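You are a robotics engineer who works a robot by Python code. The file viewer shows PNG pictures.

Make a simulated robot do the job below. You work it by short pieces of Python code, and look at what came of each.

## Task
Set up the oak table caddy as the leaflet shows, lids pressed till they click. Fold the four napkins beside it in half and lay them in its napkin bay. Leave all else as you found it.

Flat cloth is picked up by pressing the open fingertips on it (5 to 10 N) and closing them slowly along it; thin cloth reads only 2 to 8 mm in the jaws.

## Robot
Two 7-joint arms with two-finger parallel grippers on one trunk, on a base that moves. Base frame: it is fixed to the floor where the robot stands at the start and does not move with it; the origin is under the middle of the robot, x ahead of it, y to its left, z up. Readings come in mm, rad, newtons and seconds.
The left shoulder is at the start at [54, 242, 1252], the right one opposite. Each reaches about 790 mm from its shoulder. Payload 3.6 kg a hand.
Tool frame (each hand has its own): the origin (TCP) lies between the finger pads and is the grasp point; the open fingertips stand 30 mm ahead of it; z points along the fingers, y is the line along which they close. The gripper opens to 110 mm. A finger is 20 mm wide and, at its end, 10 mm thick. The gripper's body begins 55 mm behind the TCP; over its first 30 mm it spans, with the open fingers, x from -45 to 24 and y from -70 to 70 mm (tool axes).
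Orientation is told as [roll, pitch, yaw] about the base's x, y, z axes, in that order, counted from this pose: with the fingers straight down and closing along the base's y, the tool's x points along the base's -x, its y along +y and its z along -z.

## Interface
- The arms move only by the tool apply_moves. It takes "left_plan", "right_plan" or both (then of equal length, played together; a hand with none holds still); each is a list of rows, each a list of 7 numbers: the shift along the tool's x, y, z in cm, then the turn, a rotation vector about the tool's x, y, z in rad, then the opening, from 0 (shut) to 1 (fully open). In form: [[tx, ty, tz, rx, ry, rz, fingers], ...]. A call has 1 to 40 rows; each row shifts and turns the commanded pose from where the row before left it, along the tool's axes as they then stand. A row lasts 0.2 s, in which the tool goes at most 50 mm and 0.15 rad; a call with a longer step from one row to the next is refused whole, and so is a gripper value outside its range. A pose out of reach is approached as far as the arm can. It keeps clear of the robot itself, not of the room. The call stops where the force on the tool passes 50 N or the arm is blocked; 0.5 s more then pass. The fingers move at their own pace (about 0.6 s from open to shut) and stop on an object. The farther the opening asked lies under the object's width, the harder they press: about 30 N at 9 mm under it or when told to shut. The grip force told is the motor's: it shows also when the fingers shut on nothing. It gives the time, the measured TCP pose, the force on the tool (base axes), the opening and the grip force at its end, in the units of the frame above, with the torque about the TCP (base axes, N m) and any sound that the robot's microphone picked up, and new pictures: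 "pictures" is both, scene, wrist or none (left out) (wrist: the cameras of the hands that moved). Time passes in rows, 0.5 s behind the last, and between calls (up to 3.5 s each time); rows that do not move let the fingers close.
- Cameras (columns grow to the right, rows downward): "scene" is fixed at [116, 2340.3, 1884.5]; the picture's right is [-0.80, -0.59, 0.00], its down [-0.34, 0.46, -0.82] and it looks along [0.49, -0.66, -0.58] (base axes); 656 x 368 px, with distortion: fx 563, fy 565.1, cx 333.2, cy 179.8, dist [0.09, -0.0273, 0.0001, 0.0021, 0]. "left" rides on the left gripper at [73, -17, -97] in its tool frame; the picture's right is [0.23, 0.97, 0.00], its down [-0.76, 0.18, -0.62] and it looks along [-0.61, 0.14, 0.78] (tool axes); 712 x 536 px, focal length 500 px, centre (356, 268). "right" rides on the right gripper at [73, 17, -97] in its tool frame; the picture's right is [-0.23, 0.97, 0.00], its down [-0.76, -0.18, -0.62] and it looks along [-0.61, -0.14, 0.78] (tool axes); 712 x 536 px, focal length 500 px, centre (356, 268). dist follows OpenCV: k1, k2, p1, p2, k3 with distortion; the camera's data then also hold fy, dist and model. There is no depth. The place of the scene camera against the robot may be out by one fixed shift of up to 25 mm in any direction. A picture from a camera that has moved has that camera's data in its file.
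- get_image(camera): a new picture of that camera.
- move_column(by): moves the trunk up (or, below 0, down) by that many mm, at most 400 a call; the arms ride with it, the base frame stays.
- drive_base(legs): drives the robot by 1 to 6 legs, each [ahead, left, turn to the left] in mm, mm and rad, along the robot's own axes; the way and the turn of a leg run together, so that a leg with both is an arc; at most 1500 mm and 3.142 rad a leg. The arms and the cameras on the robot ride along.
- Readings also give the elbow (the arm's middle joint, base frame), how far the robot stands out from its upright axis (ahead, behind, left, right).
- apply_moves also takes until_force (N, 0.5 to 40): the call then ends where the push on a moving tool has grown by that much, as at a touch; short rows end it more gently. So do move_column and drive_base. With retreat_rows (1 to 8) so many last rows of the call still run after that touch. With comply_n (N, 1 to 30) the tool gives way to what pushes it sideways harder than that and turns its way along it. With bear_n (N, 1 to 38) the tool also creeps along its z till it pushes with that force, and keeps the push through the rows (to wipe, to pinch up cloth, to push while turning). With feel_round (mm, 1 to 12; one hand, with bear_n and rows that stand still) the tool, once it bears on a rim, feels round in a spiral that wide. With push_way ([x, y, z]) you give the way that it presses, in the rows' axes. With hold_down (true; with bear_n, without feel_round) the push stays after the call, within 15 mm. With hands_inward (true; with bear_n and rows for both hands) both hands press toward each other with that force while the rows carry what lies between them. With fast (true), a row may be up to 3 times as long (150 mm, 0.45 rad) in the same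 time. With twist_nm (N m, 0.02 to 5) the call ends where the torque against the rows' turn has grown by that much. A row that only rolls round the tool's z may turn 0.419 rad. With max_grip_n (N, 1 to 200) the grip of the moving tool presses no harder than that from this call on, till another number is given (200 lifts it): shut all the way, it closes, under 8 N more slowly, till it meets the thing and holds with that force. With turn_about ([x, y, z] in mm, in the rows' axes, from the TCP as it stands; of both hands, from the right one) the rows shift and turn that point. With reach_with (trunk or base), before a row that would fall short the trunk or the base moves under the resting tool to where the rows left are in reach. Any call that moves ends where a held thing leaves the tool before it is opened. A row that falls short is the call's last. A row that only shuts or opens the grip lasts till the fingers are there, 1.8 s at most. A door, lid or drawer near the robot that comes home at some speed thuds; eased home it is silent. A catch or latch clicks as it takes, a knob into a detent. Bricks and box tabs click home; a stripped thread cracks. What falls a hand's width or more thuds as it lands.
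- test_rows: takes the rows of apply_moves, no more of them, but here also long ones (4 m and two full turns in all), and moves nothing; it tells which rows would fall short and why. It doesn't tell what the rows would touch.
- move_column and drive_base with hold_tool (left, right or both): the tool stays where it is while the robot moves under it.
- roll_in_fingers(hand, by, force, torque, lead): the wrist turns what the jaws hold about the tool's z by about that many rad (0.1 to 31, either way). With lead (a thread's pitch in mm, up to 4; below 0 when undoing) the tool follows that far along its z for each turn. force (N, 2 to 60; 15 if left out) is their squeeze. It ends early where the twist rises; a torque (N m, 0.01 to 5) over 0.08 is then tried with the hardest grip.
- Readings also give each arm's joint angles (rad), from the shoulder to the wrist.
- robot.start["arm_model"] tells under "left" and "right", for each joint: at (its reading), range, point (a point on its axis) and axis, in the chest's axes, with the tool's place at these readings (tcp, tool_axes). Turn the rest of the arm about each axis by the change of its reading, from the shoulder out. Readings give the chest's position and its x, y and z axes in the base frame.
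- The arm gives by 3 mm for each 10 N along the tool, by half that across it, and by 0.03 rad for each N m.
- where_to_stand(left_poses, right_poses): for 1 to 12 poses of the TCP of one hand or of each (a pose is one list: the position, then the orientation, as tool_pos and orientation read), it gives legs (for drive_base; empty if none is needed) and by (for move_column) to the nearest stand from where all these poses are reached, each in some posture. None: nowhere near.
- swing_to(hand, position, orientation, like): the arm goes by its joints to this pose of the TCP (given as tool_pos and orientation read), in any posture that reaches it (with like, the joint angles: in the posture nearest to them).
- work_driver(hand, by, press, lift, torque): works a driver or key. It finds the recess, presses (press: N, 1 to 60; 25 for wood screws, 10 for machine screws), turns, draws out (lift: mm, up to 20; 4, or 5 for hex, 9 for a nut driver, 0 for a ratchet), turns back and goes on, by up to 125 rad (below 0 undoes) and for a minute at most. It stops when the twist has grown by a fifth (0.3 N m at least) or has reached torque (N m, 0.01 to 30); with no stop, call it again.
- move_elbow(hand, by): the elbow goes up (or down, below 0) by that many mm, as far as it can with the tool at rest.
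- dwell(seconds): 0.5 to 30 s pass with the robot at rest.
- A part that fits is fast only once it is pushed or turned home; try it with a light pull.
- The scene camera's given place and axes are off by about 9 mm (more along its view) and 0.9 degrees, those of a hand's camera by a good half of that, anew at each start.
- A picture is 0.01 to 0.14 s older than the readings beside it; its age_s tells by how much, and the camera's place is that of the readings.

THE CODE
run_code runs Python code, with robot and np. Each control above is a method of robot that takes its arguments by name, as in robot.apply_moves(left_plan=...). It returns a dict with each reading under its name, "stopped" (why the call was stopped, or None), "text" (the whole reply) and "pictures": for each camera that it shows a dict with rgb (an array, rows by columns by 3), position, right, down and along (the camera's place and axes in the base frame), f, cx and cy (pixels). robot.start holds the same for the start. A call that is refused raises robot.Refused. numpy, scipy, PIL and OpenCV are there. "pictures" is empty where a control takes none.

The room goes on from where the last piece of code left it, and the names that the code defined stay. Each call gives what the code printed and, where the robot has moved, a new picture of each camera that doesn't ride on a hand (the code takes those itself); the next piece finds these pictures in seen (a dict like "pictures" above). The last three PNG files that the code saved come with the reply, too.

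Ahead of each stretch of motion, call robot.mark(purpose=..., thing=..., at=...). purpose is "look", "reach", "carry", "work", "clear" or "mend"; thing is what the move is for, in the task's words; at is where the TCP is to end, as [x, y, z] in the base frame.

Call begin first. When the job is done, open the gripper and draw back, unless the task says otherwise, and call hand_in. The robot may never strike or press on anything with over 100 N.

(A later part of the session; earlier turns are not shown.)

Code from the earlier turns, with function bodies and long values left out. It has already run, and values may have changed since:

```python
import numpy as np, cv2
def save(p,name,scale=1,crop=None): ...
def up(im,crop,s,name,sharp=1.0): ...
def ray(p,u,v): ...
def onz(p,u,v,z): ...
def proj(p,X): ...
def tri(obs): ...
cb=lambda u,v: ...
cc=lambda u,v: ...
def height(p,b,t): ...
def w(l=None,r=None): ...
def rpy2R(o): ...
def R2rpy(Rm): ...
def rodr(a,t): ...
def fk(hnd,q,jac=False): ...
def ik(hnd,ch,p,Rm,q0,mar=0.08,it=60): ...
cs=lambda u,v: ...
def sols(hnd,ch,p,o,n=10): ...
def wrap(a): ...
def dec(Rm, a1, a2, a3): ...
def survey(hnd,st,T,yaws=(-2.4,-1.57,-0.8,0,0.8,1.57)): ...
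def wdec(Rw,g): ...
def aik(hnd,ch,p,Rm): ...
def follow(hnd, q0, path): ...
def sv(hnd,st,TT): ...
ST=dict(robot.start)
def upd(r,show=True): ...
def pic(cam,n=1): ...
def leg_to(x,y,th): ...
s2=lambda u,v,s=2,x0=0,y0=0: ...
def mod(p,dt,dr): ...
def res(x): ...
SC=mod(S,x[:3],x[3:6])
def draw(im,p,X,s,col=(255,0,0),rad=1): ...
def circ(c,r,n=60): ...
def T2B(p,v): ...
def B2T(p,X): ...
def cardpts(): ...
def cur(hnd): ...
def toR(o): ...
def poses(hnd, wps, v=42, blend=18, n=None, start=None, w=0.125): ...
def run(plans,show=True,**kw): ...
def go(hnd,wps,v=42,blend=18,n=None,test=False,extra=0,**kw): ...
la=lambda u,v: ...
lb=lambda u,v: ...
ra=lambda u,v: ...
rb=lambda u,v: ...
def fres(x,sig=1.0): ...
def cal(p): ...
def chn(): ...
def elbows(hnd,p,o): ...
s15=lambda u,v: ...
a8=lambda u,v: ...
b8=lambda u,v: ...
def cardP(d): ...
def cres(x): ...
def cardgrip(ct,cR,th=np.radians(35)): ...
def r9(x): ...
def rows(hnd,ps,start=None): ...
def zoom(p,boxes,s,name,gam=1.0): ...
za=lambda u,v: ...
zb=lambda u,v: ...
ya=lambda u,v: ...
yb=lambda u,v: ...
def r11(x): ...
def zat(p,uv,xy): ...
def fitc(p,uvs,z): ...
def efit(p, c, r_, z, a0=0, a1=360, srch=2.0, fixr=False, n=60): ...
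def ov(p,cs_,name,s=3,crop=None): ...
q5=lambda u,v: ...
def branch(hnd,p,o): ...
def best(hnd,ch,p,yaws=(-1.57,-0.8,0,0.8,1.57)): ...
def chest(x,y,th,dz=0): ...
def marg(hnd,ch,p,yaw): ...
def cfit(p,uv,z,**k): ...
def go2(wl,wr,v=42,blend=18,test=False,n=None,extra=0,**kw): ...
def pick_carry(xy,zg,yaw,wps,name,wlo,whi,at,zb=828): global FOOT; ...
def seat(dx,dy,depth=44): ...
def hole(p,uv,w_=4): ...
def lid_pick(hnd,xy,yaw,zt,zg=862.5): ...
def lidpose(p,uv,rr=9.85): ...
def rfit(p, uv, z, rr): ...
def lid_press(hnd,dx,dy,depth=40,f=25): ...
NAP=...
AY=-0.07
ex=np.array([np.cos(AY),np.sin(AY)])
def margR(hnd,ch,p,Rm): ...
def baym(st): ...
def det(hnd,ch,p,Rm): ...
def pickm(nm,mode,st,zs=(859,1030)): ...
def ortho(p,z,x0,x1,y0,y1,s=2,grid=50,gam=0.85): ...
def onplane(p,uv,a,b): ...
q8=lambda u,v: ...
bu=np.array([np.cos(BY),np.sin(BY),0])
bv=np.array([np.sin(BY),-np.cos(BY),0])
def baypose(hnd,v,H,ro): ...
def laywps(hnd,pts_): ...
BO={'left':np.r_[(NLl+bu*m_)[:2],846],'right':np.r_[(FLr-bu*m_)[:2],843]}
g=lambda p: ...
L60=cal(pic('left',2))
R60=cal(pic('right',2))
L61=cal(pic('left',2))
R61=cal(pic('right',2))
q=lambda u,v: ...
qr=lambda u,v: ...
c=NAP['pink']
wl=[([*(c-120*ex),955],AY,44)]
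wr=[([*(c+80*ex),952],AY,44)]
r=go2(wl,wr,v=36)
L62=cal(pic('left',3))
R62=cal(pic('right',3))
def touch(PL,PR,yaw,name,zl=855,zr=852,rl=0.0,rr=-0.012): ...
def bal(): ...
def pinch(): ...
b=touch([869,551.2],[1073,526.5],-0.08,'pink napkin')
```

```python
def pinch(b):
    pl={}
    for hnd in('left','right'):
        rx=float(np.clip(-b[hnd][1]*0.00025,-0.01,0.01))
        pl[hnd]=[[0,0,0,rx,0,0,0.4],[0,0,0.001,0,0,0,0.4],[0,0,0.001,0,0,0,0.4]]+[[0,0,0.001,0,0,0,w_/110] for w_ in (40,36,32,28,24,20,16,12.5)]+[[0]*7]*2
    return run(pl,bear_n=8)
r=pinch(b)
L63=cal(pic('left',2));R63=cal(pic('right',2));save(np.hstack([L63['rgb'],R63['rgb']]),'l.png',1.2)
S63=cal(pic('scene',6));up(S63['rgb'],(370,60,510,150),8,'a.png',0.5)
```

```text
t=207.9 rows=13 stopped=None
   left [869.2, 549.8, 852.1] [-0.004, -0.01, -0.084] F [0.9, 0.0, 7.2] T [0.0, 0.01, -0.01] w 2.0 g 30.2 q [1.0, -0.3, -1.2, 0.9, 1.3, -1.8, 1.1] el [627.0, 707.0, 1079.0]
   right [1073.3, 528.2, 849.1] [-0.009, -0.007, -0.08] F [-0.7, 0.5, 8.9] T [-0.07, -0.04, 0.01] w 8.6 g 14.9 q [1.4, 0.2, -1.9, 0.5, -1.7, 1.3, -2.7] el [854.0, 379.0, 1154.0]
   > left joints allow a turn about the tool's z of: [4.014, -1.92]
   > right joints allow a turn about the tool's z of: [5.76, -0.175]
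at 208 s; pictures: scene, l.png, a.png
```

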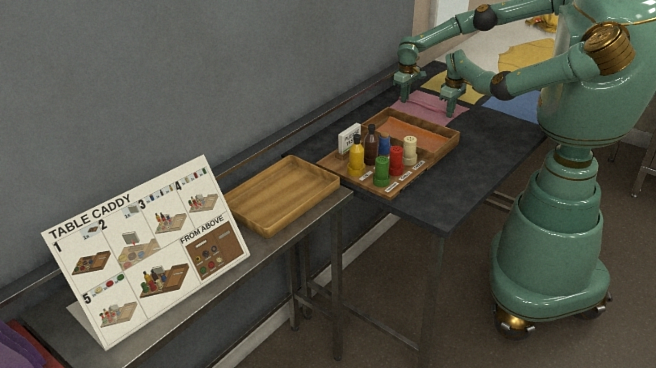

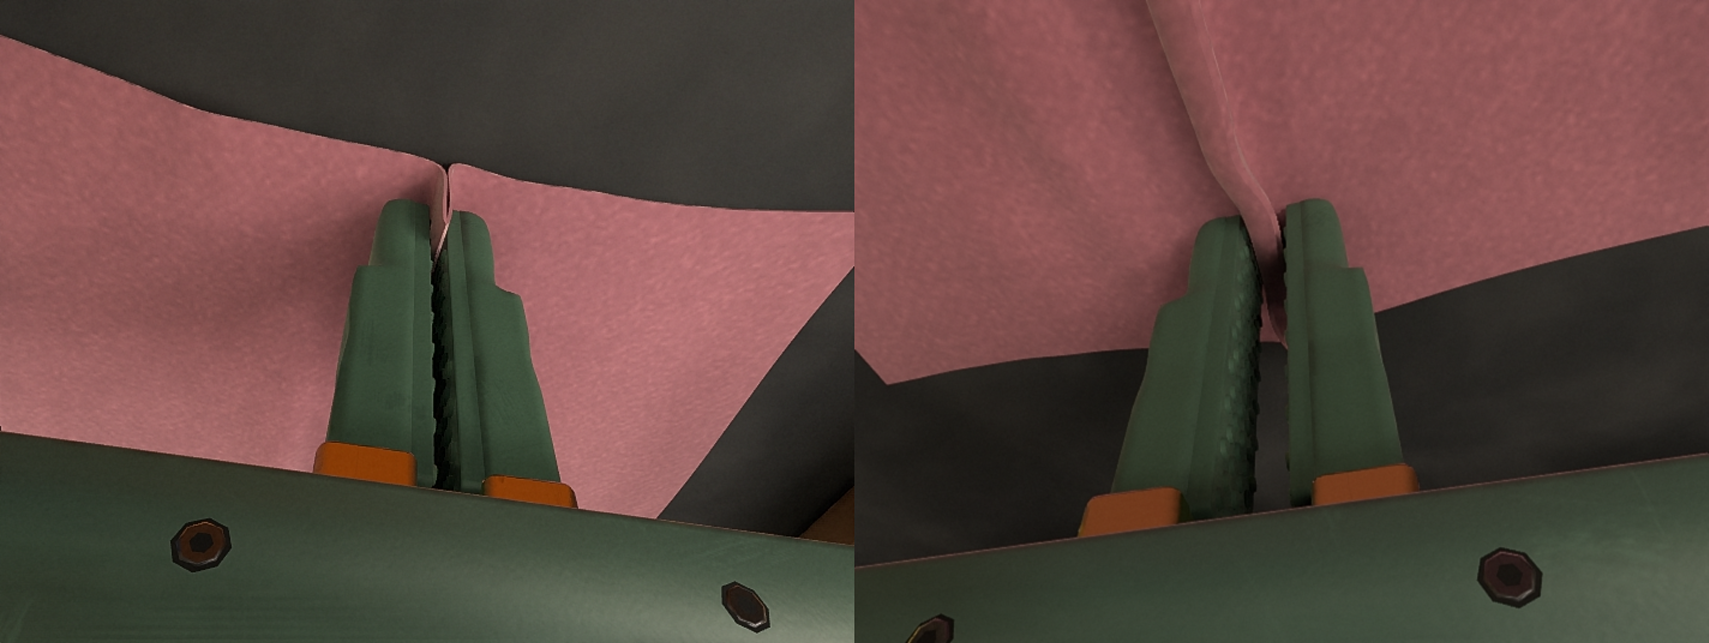

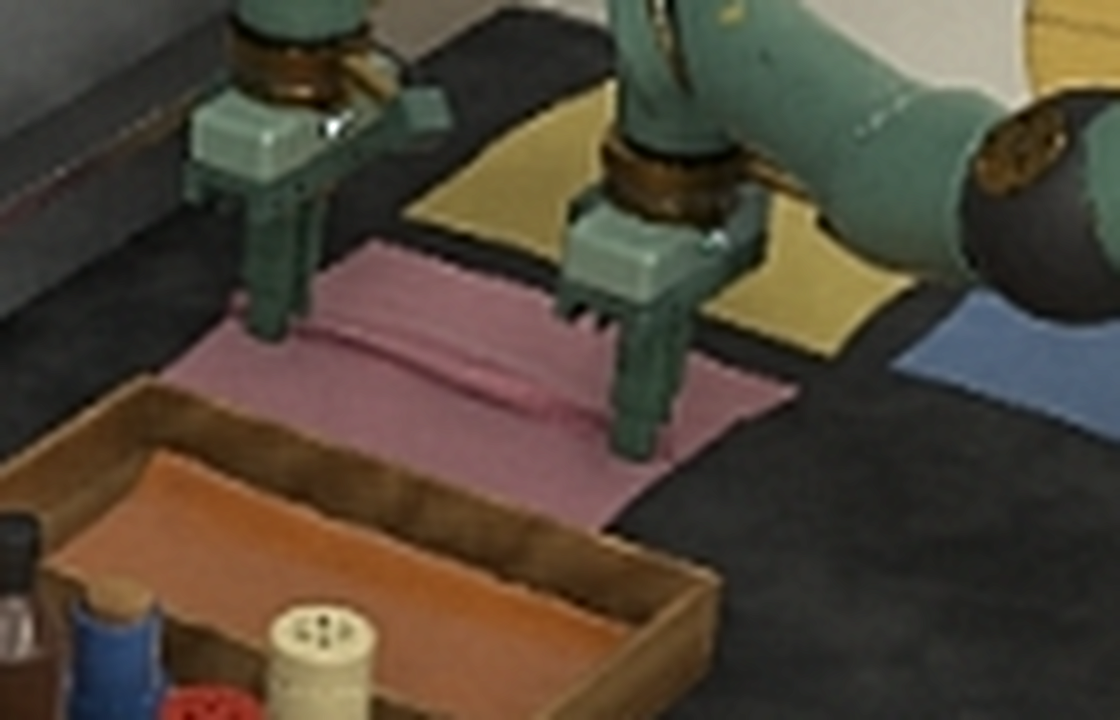

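```python
print('left +y edge',onz(L63,*q(854,268),829.5),onz(L63,*q(660,518),829.5),'right -y corner',onz(R63,*qr(887,384),826.5))
pl_,_=cur('left');pr_,_=cur('right');ay=-0.08
r=go2([(pl_+[0,0,190],ay)],[(pr_+[0,0,190],ay)],v=24)
S64=cal(pic('scene',6));up(S64['rgb'],(380,30,520,140),8,'a.png',0.5)
assert r['stopped'] is None
robot.mark(purpose='carry',thing='pink napkin',at=[1004,730,880])
r=upd(robot.drive_base(legs=[leg_to(423,653,0.452)]))
L65=cal(pic('left',3));R65=cal(pic('right',3));save(L65,'l.png',1.5);save(R65,'r.png',1.5)
```

```text
left +y edge [858.8 651.7 829.5] [966.5 646.  829.5] right -y corner [1080.8  413.9  826.5]
t=210.4 rows=10 stopped=None
   left [869.9, 551.3, 1039.0] [-0.003, 0.005, -0.084] F [0.2, 0.0, -0.4] T [0.02, 0.01, -0.01] w 2.0 g 30.3 q [1.3, -0.2, -1.2, 1.2, 1.9, -2.3, 1.6] el [667.0, 747.0, 1167.0]
   right [1073.8, 528.0, 1035.6] [-0.007, 0.005, -0.075] F [-0.3, -0.1, -0.7] T [0.01, -0.02, 0.0] w 8.6 g 14.7 q [1.8, 0.4, -2.0, 1.0, -1.8, 1.6, -2.6] el [884.0, 318.0, 1278.0]
   > left joints allow a turn about the tool's z of: [4.712, -2.094]
   > right joints allow a turn about the tool's z of: [5.76, -0.349]
t=212.2 stopped=None
   left_tool_pos: [869.7, 732.3, 1038.4]
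   left_orientation: [0.0, 0.007, -0.064]
   left_contact_force: [0.2, -0.4, -0.2]
   left_torque: [0.04, 0.02, -0.02]
   left_width: 2.0
   left_grasp_force: 29.6
   left_joint angles: [1.326, -0.248, -1.201, 1.175, 1.943, -2.327, 1.637]
   right_tool_pos: [1073.5, 711.9, 1035.4]
   right_orientation: [-0.007, 0.005, -0.065]
   right_contact_force: [-0.3, 0.1, -0.7]
   right_torque: [-0.02, -0.02, 0.01]
   right_width: 8.6
   right_grasp_force: 14.9
   right_joint angles: [1.78, 0.41, -1.958, 0.956, -1.772, 1.635, -2.621]
   robot x, y, heading: [421.5, 656.4, 0.457]
   chest position: [452.8, 668.5, 1256.2]
at 212 s; pictures: scene, a.png, l.png, r.png
```

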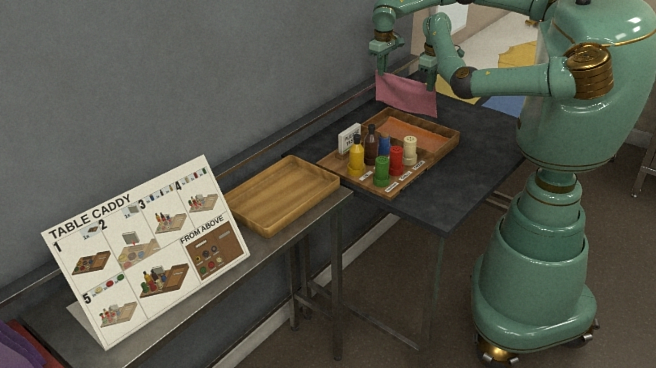

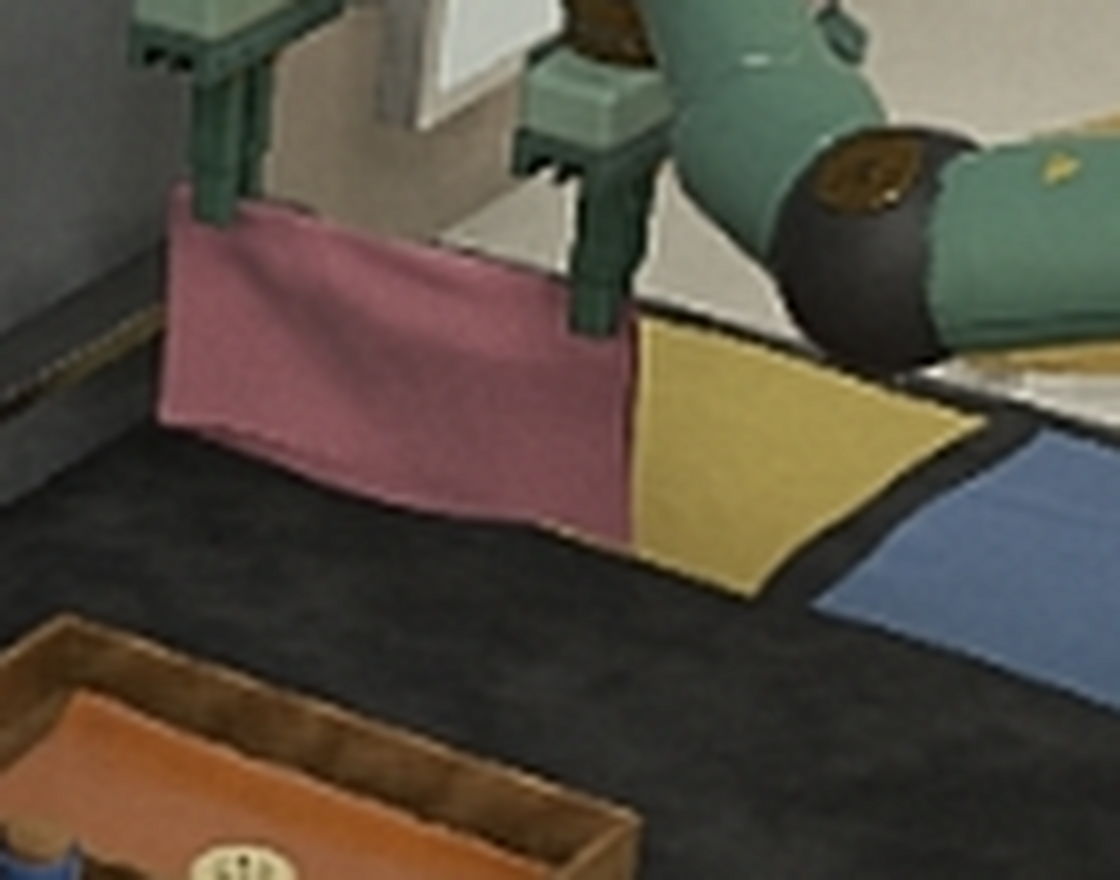

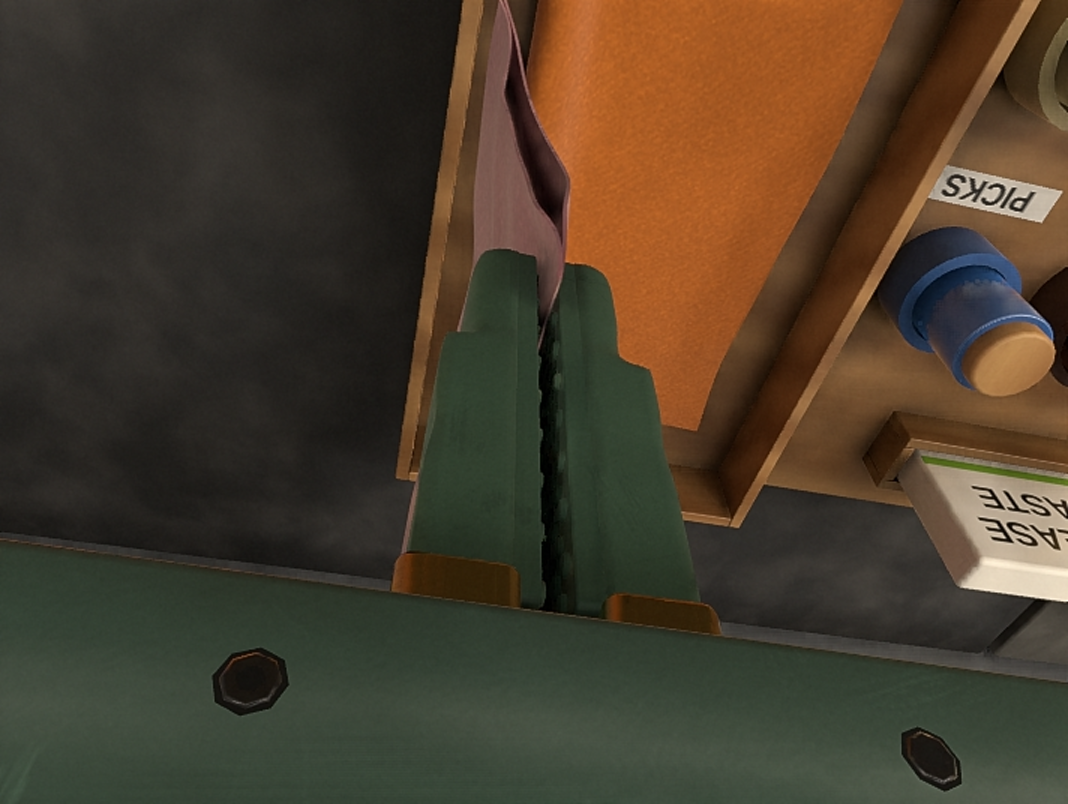

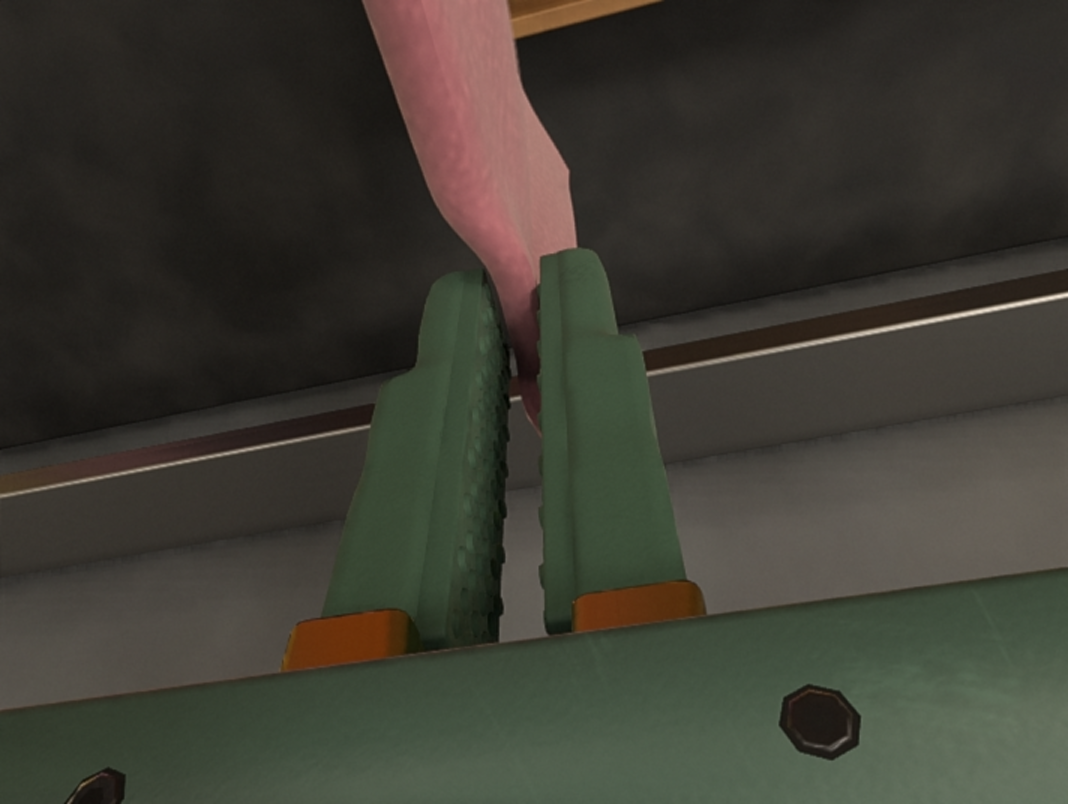

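```python
for u in [(730,519),(1018,0),(872,262)]:
    X=onz(L65,*s15(*u),882);print(X,'v',((X-BO['left'])@bv).round(1))
print('orange corner',onz(L65,*s15(697,430),848),'far wall r',onz(R65,*s15(590,17),877))
BO0={k:v.copy() for k,v in BO.items()}
def setsep(s,du=0,dv=0):
    s0=np.linalg.norm((BO0['left']-BO0['right'])[:2])
    BO['left']=BO0['left']+bu*((s0-s)/2+du)+bv*dv;BO['right']=BO0['right']-bu*((s0-s)/2-du)+bv*dv
setsep(206.0,du=2)
PRE=[(45,165,0),(10,132,0)]
r=go2(laywps('left',PRE),laywps('right',PRE),v=24,blend=12,extra=1)
L66=cal(pic('left',2));R66=cal(pic('right',2));save(np.hstack([L66['rgb'],R66['rgb']]),'l.png',1.2)
S66=cal(pic('scene',6));up(S66['rgb'],(350,70,490,180),8,'a.png',0.5)
```

```text
[1051.7  860.6  882. ] v 1.7
[816.7 874.3 882. ] v 1.0
[907.4 868.8 882. ] v 1.5
orange corner [1025.4  841.9  848. ] far wall r [1055.2  736.7  877. ]
t=216.6 rows=11 stopped=None
   left [806.5, 867.1, 999.2] [-0.001, 0.0, -0.058] F [0.1, -0.1, -0.2] T [0.03, 0.01, -0.01] w 2.0 g 30.0 q [1.2, 0.2, -1.2, 1.7, 2.0, -2.4, 1.7] el [598.0, 1057.0, 1122.0]
   right [1011.0, 850.7, 996.2] [-0.005, -0.004, -0.054] F [-0.4, 0.1, -0.8] T [-0.01, -0.05, 0.01] w 8.6 g 14.9 q [1.7, 0.0, -1.9, 0.6, -1.8, 1.6, -2.5] el [845.0, 619.0, 1242.0]
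   > left joints allow a turn about the tool's z of: [4.887, -1.571]
   > right joints allow a turn about the tool's z of: [5.585, -0.349]
at 217 s; pictures: scene, l.png, a.png
```

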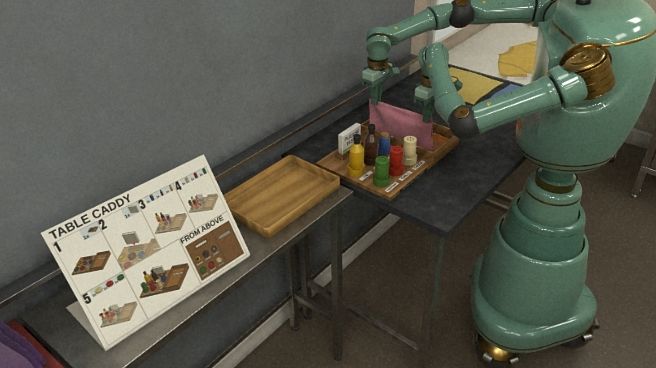

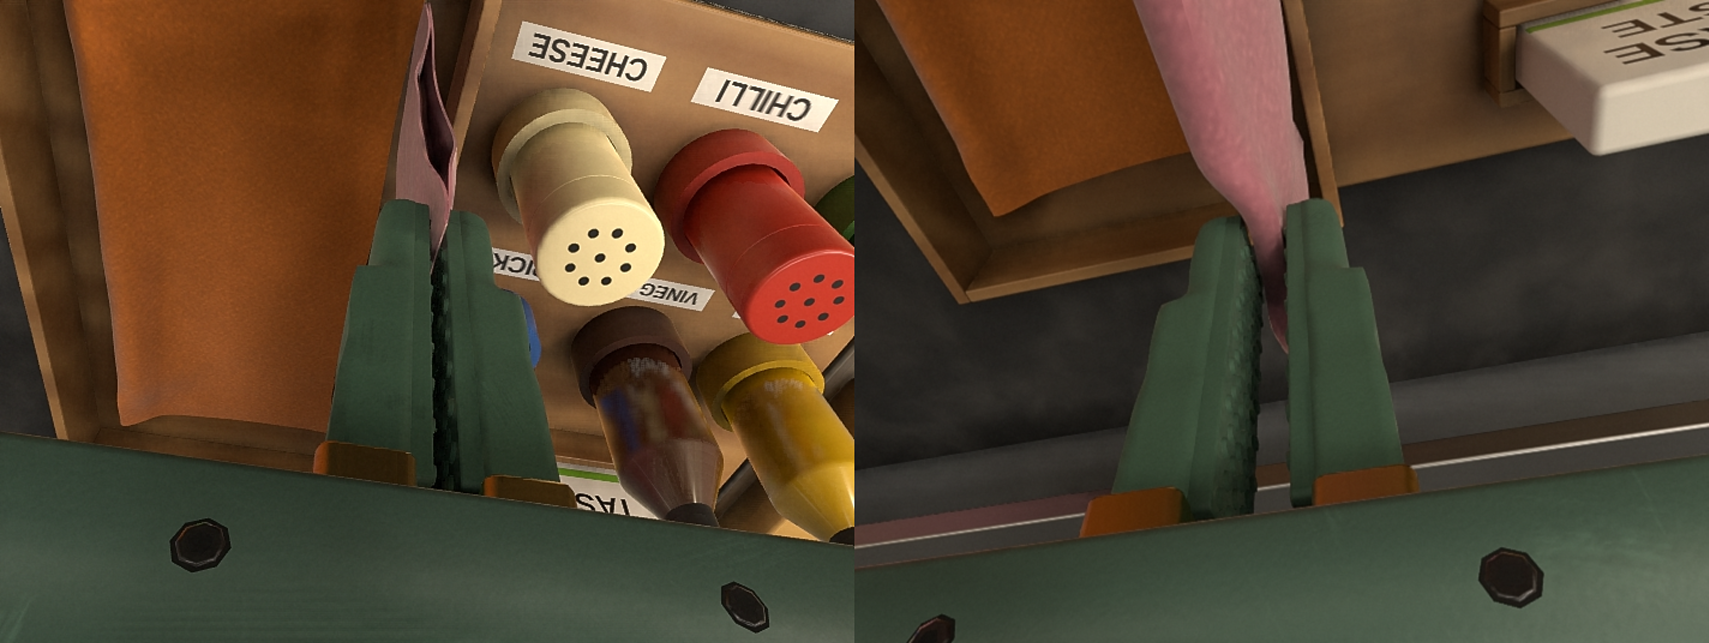

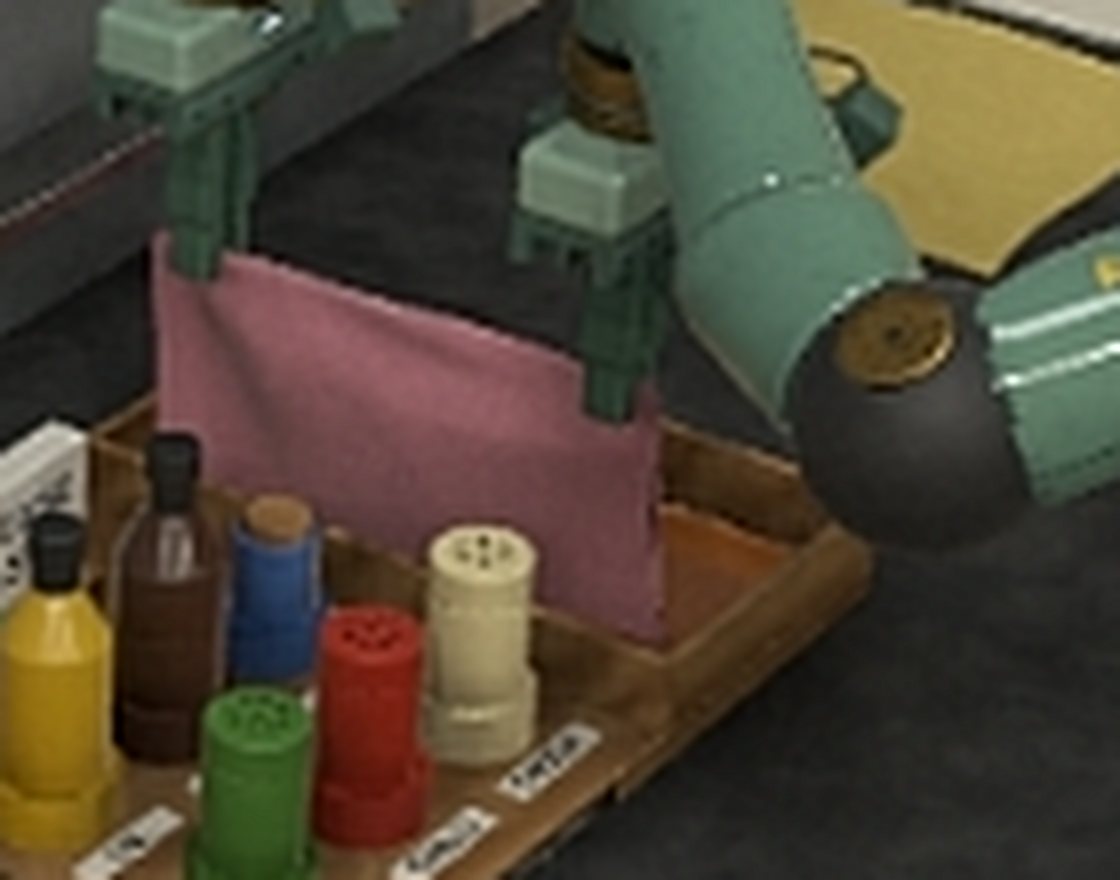

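```python
LAYP=[(21,119,0.0),(41,96,0.04),(69,67,0.1),(99,37,0.17),(125,15,0.22)]
r=go2(laywps('left',LAYP),laywps('right',LAYP),v=10,blend=4)
L67=cal(pic('left',2));R67=cal(pic('right',2));save(np.hstack([L67['rgb'],R67['rgb']]),'l.png',1.2)
S67=cal(pic('scene',6));up(S67['rgb'],(350,70,490,180),8,'a.png',0.5)
```

```text
t=221.0 rows=19 stopped=None
   left [800.3, 744.9, 882.6] [0.215, -0.002, -0.049] F [-0.2, 0.4, -0.7] T [-0.05, -0.04, -0.01] w 2.0 g 30.2 q [1.0, -0.2, -1.4, 1.3, 1.5, -2.3, 1.7] el [614.0, 928.0, 1069.0]
   right [1005.3, 731.0, 879.3] [0.223, 0.005, -0.056] F [-0.3, 0.1, -0.5] T [0.01, -0.02, 0.0] w 8.6 g 14.4 q [1.4, 0.5, -1.8, 1.3, -1.8, 1.1, -2.2] el [881.0, 456.0, 1186.0]
   > left joints allow a turn about the tool's z of: [4.712, -1.222]
   > right joints allow a turn about the tool's z of: [5.585, -0.698]
at 221 s; pictures: scene, l.png, a.png
```

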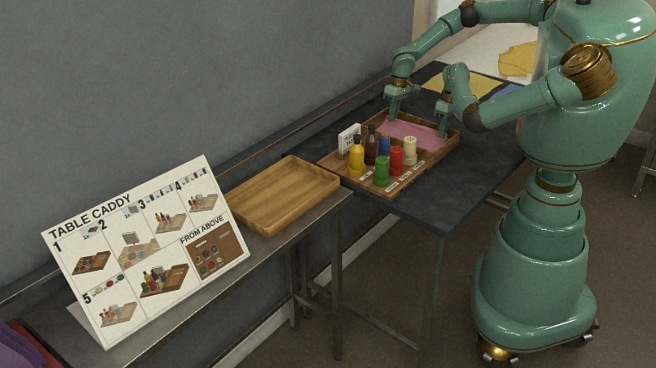

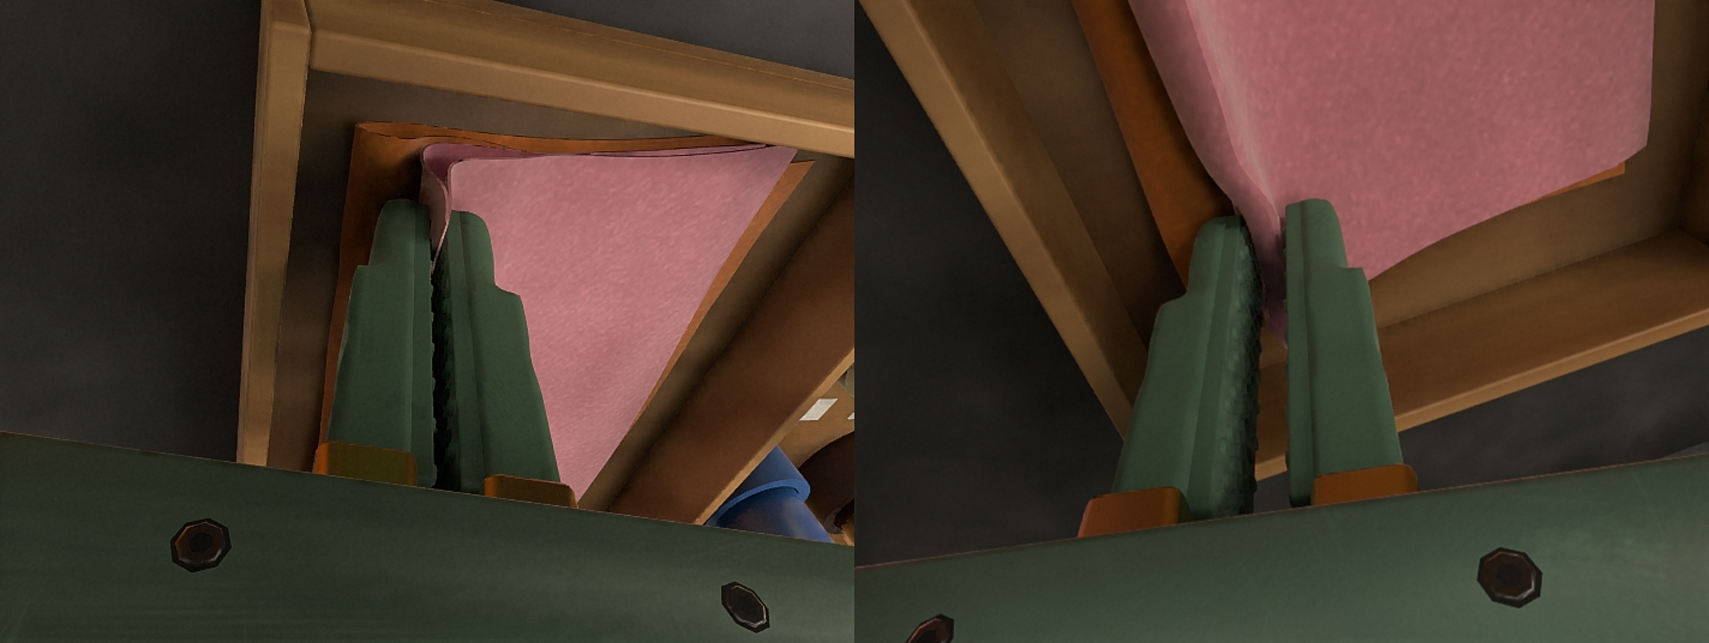

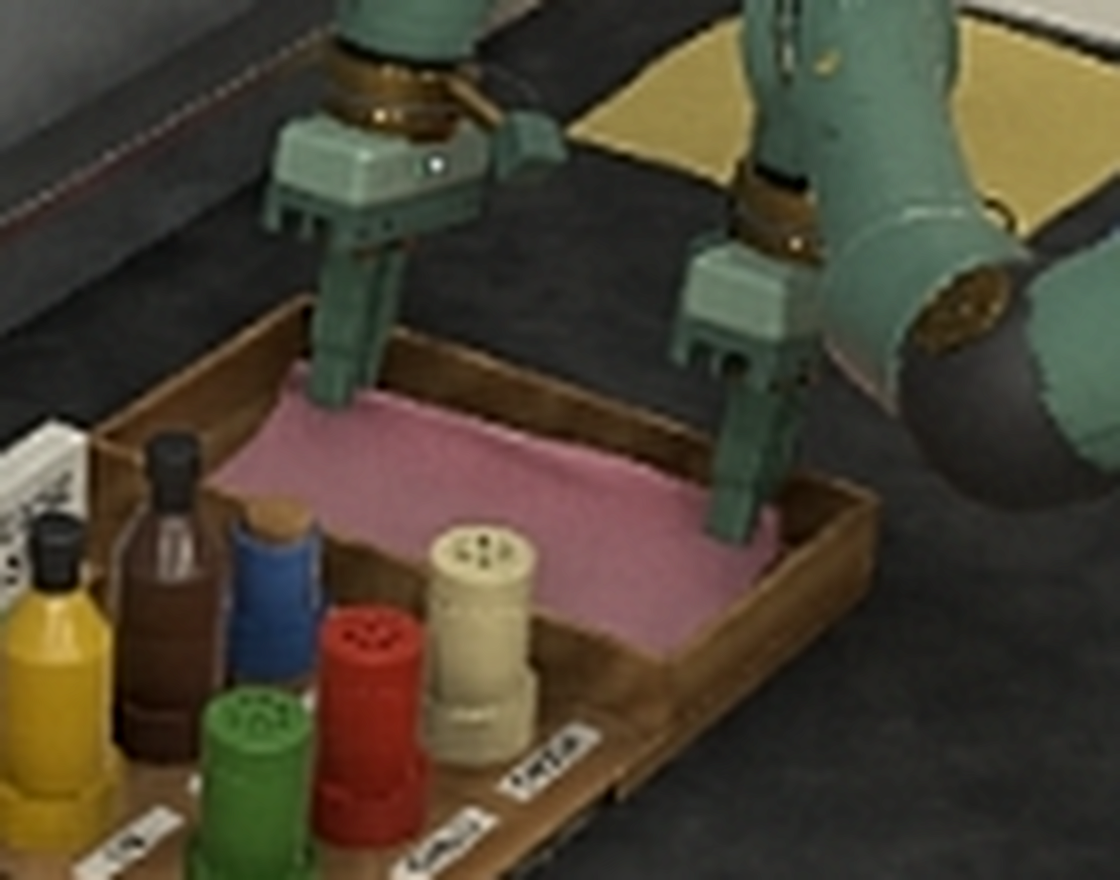

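```python
def release(name,H0):
    robot.mark(purpose='clear',thing=name,at=[1003,725,965])
    o=20/110
    r=run({'left':[[0]*6+[o]],'right':[[0]*6+[o]]},show=False)
    UP=[(132,H0+6,0.22),(143,H0+27,0.2),(135,105,0.05)]
    r=go2(laywps('left',UP),laywps('right',UP),v=16,blend=4)
    a=cal(pic('left',2));b=cal(pic('right',2));save(np.hstack([a['rgb'],b['rgb']]),'l.png',1.2)
    s=cal(pic('scene',6));up(s['rgb'],(350,70,490,180),8,'b.png',0.5);return a,b,s
L68,R68,S68=release('pink napkin',15)
```

```text
t=224.0 rows=9 stopped=None
   left [799.9, 739.6, 973.4] [0.057, -0.004, -0.061] F [0.0, 0.4, -0.4] T [-0.04, 0.01, -0.01] w 20.1 g 0.1 q [1.1, -0.1, -1.3, 1.5, 1.9, -2.4, 1.9] el [633.0, 959.0, 1106.0]
   right [1004.8, 724.6, 970.1] [0.051, -0.002, -0.054] F [-0.4, 0.3, -0.6] T [-0.05, -0.05, 0.0] w 20.5 g 0.1 q [1.7, 0.5, -1.9, 1.3, -1.9, 1.4, -2.2] el [889.0, 465.0, 1251.0]
   > left joints allow a turn about the tool's z of: [5.061, -1.222]
   > right joints allow a turn about the tool's z of: [5.585, -0.698]
at 224 s; pictures: scene, l.png, b.png
```

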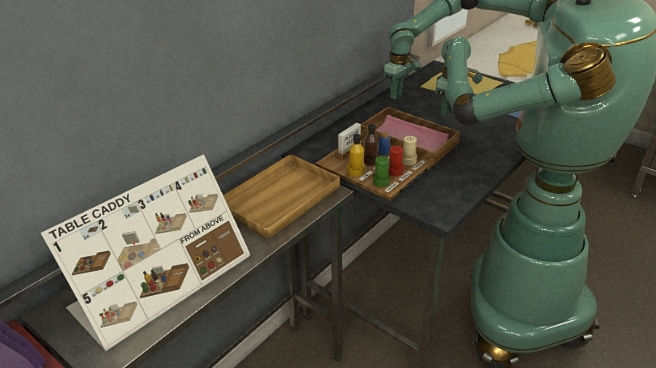

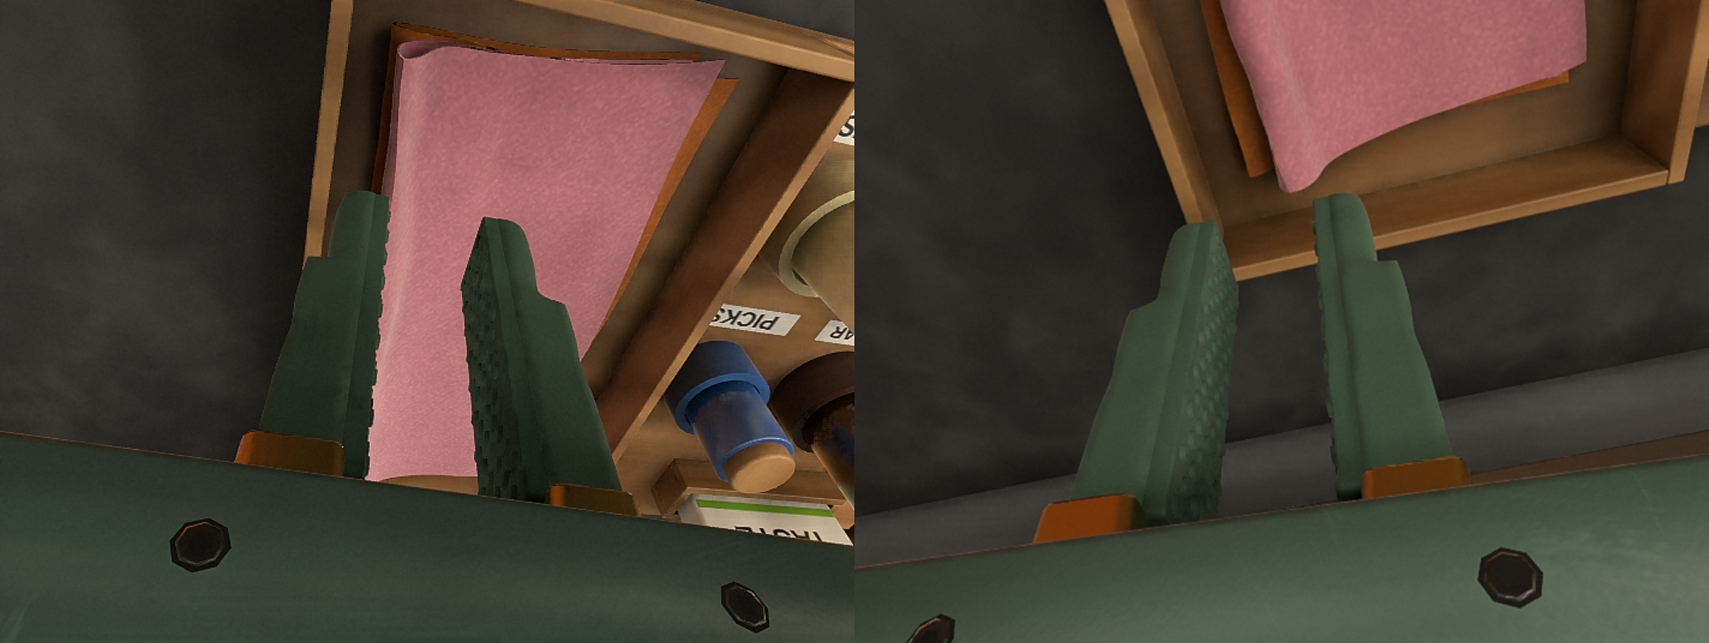

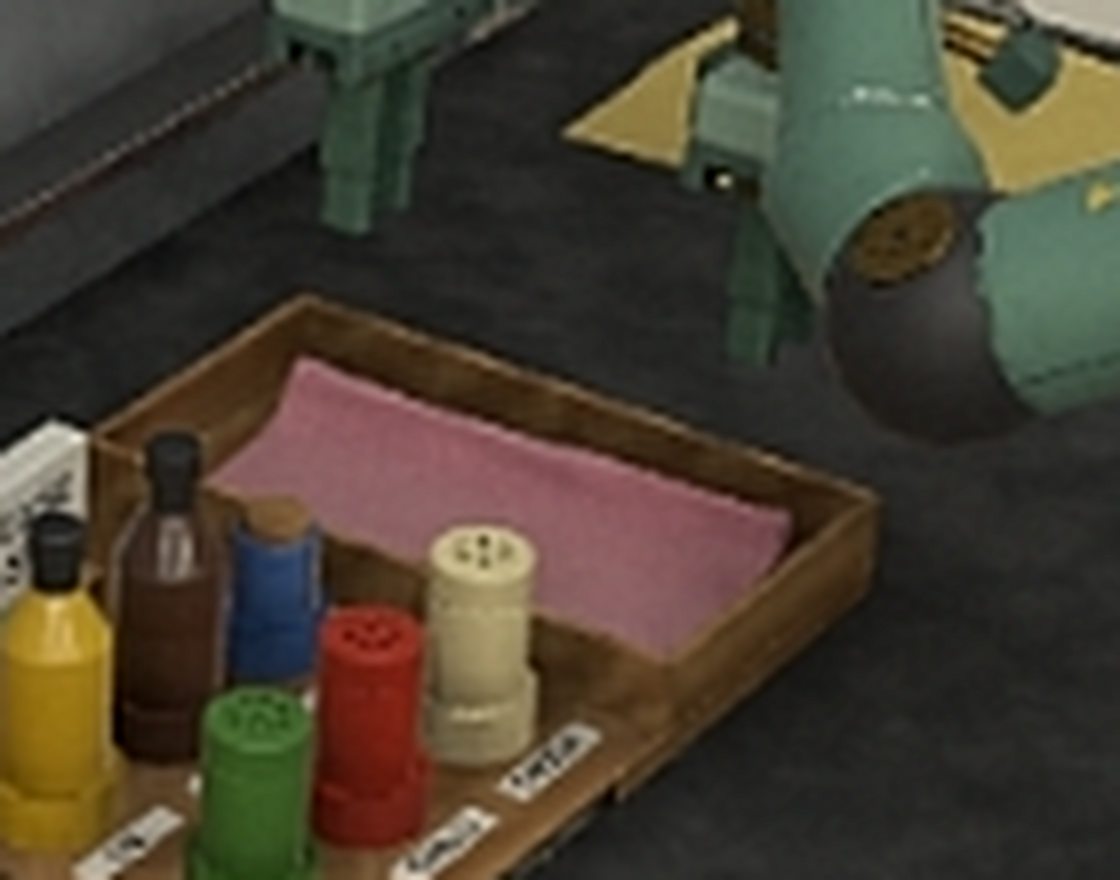

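```python
b8_=lambda u,v:s2(u,v,8,350,70)
print('near fold',tri([(L68,*q(400,55)),(SC,*b8_(793,514))]))
print('far fold',tri([(R68,*qr(1293,192)),(SC,*b8_(303,356))]))
print('far rim outer',tri([(R68,*qr(1236,280)),(SC,*b8_(305,292))]))
print('orange far fold',onz(R68,*qr(1252,177),858),onz(R68,*qr(1252,177),850))
print('far corner',tri([(R68,*qr(1586,62)),(R67,*qr(1648,145))]),'near corner',tri([(L68,*q(725,60)),(L67,*q(797,146))]))
zoom(L68,[(300,0,440,100)],9,'b.png',0.7)
```

```text
near fold (array([775.7, 732.9, 877.8]), [0.6, 0.6])
far fold (array([1024.3,  729.3,  874.7]), [1.1, 1.1])
far rim outer (array([1041.2,  702.7,  891.5]), [1.9, 1.9])
orange far fold [1023.3  715.5  858. ] [1026.8  714.5  850. ]
far corner (array([1024.9,  843.8,  839.1]), [0.3, 0.3]) near corner (array([770.8, 853. , 845.4]), [1.3, 1.3])
at 224 s; pictures: b.png
```

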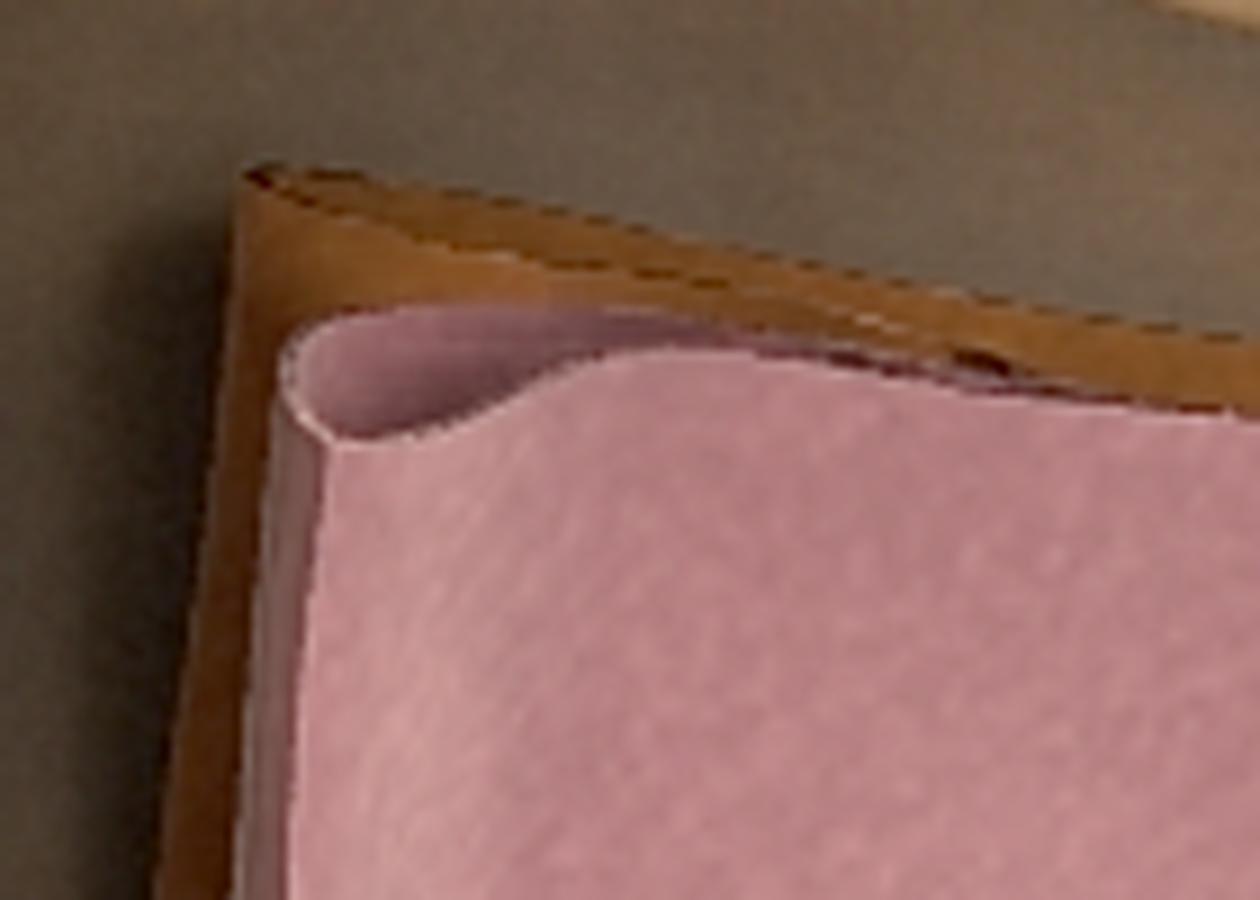

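```python
np.set_printoptions(precision=2,suppress=True)
cand=[(225,290,0.25,0),(240,330,0.2,0),(210,270,0.33,0),(250,360,0.1,0)]
ms=[pickm('blue','F1',st) for st in cand];print(ms)
np.set_printoptions(precision=1,suppress=True)
st=cand[1] if ms[1]>0.25 else cand[int(np.argmax(ms))]
robot.mark(purpose='reach',thing='blue napkin',at=[772,280,850])
r=upd(robot.drive_base(legs=[leg_to(*st[:3])]),False);print(r['stopped'],ST['robot x, y, heading'])
c=NAP['blue']
wl=[([*(c-118*ex),958],AY,44)];wr=[([*(c+82*ex),955],AY,44)]
go2(wl+[([*(c-100*ex),850],AY),([*(c-100*ex),1040],AY)],wr+[([*(c+103*ex),847],AY),([*(c+103*ex),1037],AY)],test=True)
r=go2(wl,wr,v=36)
L69=cal(pic('left',3));R69=cal(pic('right',3))
save(np.hstack([ortho(L69,829,510,840,120,460),ortho(R69,826.5,510,840,120,460)]),'a.png');save(np.hstack([L69['rgb'],R69['rgb']]),'l.png',1)
```

```text
[np.float64(0.3809762660362353), np.float64(0.31435170155183295), np.float64(0.33566451138570225), np.float64(0.32197357770779483)]
None [236.6, 335.4, 0.184]
every row is in reach
t=228.7 rows=5 stopped=None
   left [551.2, 295.4, 957.9] [0.005, 0.002, -0.073] F [0.1, -0.2, -0.1] T [0.02, 0.02, -0.01] w 44.2 g 0.0 q [1.1, -0.1, -1.4, 1.7, 1.9, -2.3, 2.3] el [512.0, 576.0, 1092.0]
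   right [750.4, 282.1, 955.5] [-0.002, 0.002, -0.07] F [0.0, 0.1, -0.6] T [-0.02, 0.0, 0.0] w 43.6 g 0.0 q [1.7, 0.5, -2.0, 1.6, -1.9, 1.4, -2.2] el [639.0, 38.0, 1254.0]
   > left joints allow a turn about the tool's z of: [5.411, -0.698]
   > right joints allow a turn about the tool's z of: [5.585, -0.698]
at 229 s; pictures: scene, a.png, l.png
```

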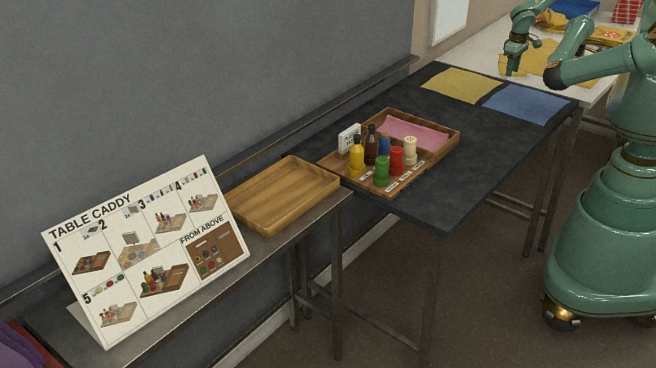

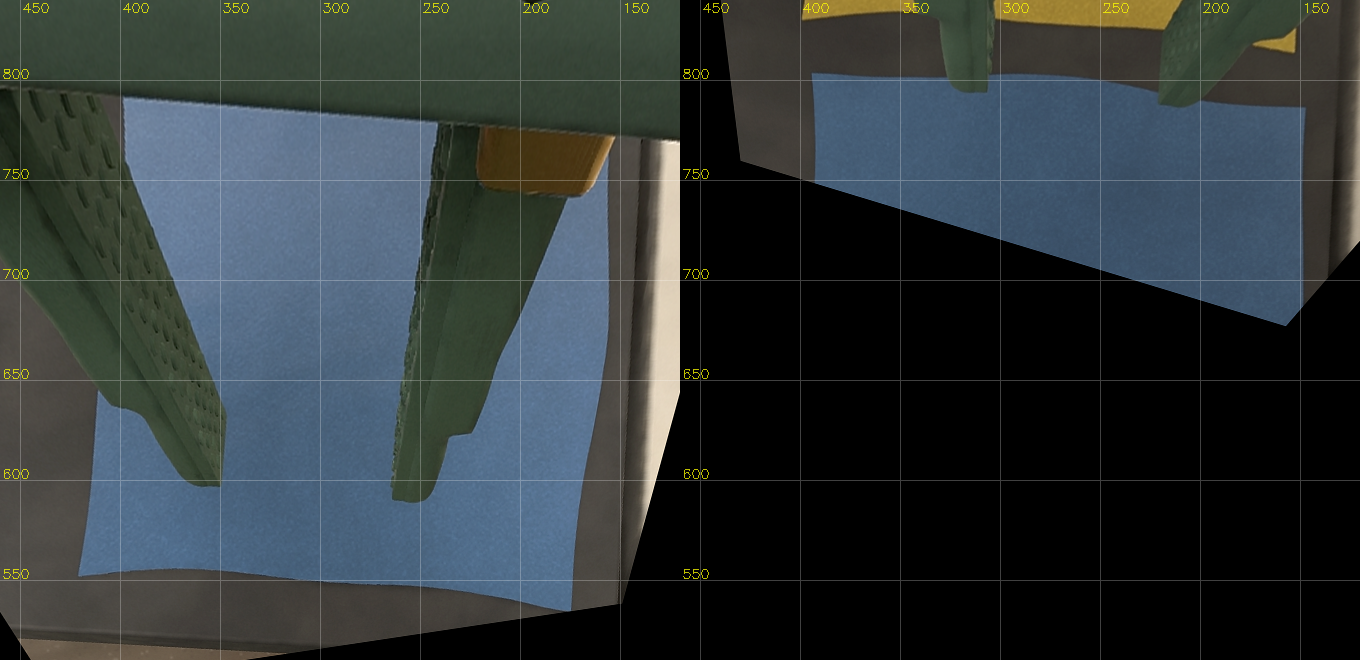

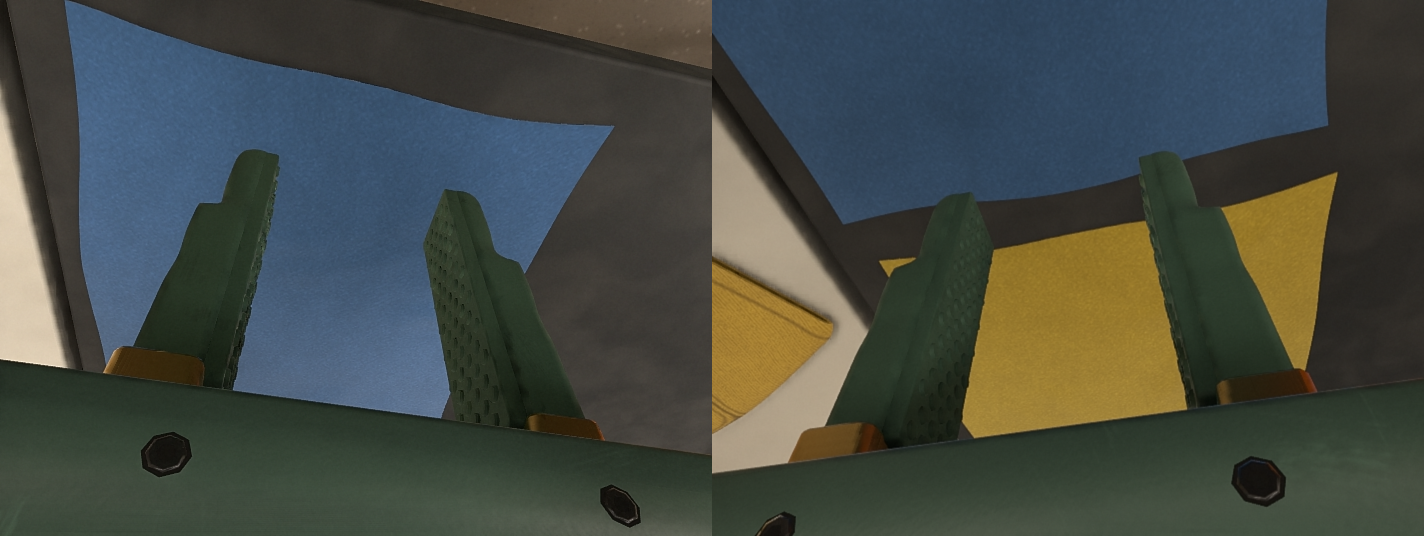

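```python
import inspect
print(cur('left'),cur('right'))
print(ST.keys())
```

```text
(array([551.2, 295.4, 957.9]), array([[-1. ,  0.1, -0. ],
       [ 0.1,  1. ,  0. ],
       [ 0. ,  0. , -1. ]])) (array([750.4, 282.1, 955.5]), array([[-1. ,  0.1, -0. ],
       [ 0.1,  1. , -0. ],
       [ 0. , -0. , -1. ]]))
dict_keys(['stopped', 'text', 'clock', 'left_tool_pos', 'left_orientation', 'left_contact_force', 'left_torque', 'left_width', 'left_grasp_force', 'left_joint angles', 'left_elbow', 'right_tool_pos', 'right_orientation', 'right_contact_force', 'right_torque', 'right_width', 'right_grasp_force', 'right_joint angles', 'right_elbow', 'trunk travel left (down, up)', 'robot x, y, heading', 'stands out', 'chest position', 'chest axes', 'pictures', 'arm_model', "left joints allow a turn about the tool's z of", 'left hand out of reach, approached as far as the arm can', 'left_mean force', 'right_mean force', 'stopped in row 6 (left hand)', 'stopped in row 8 (left hand)', 'stopped in row 7 (left hand)', "right joints allow a turn about the tool's z of", 'heard', 'stopped in row 13 (left hand)', 'stopped in row 13 (right hand)'])
at 229 s; pictures: none, as the robot has not moved
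```

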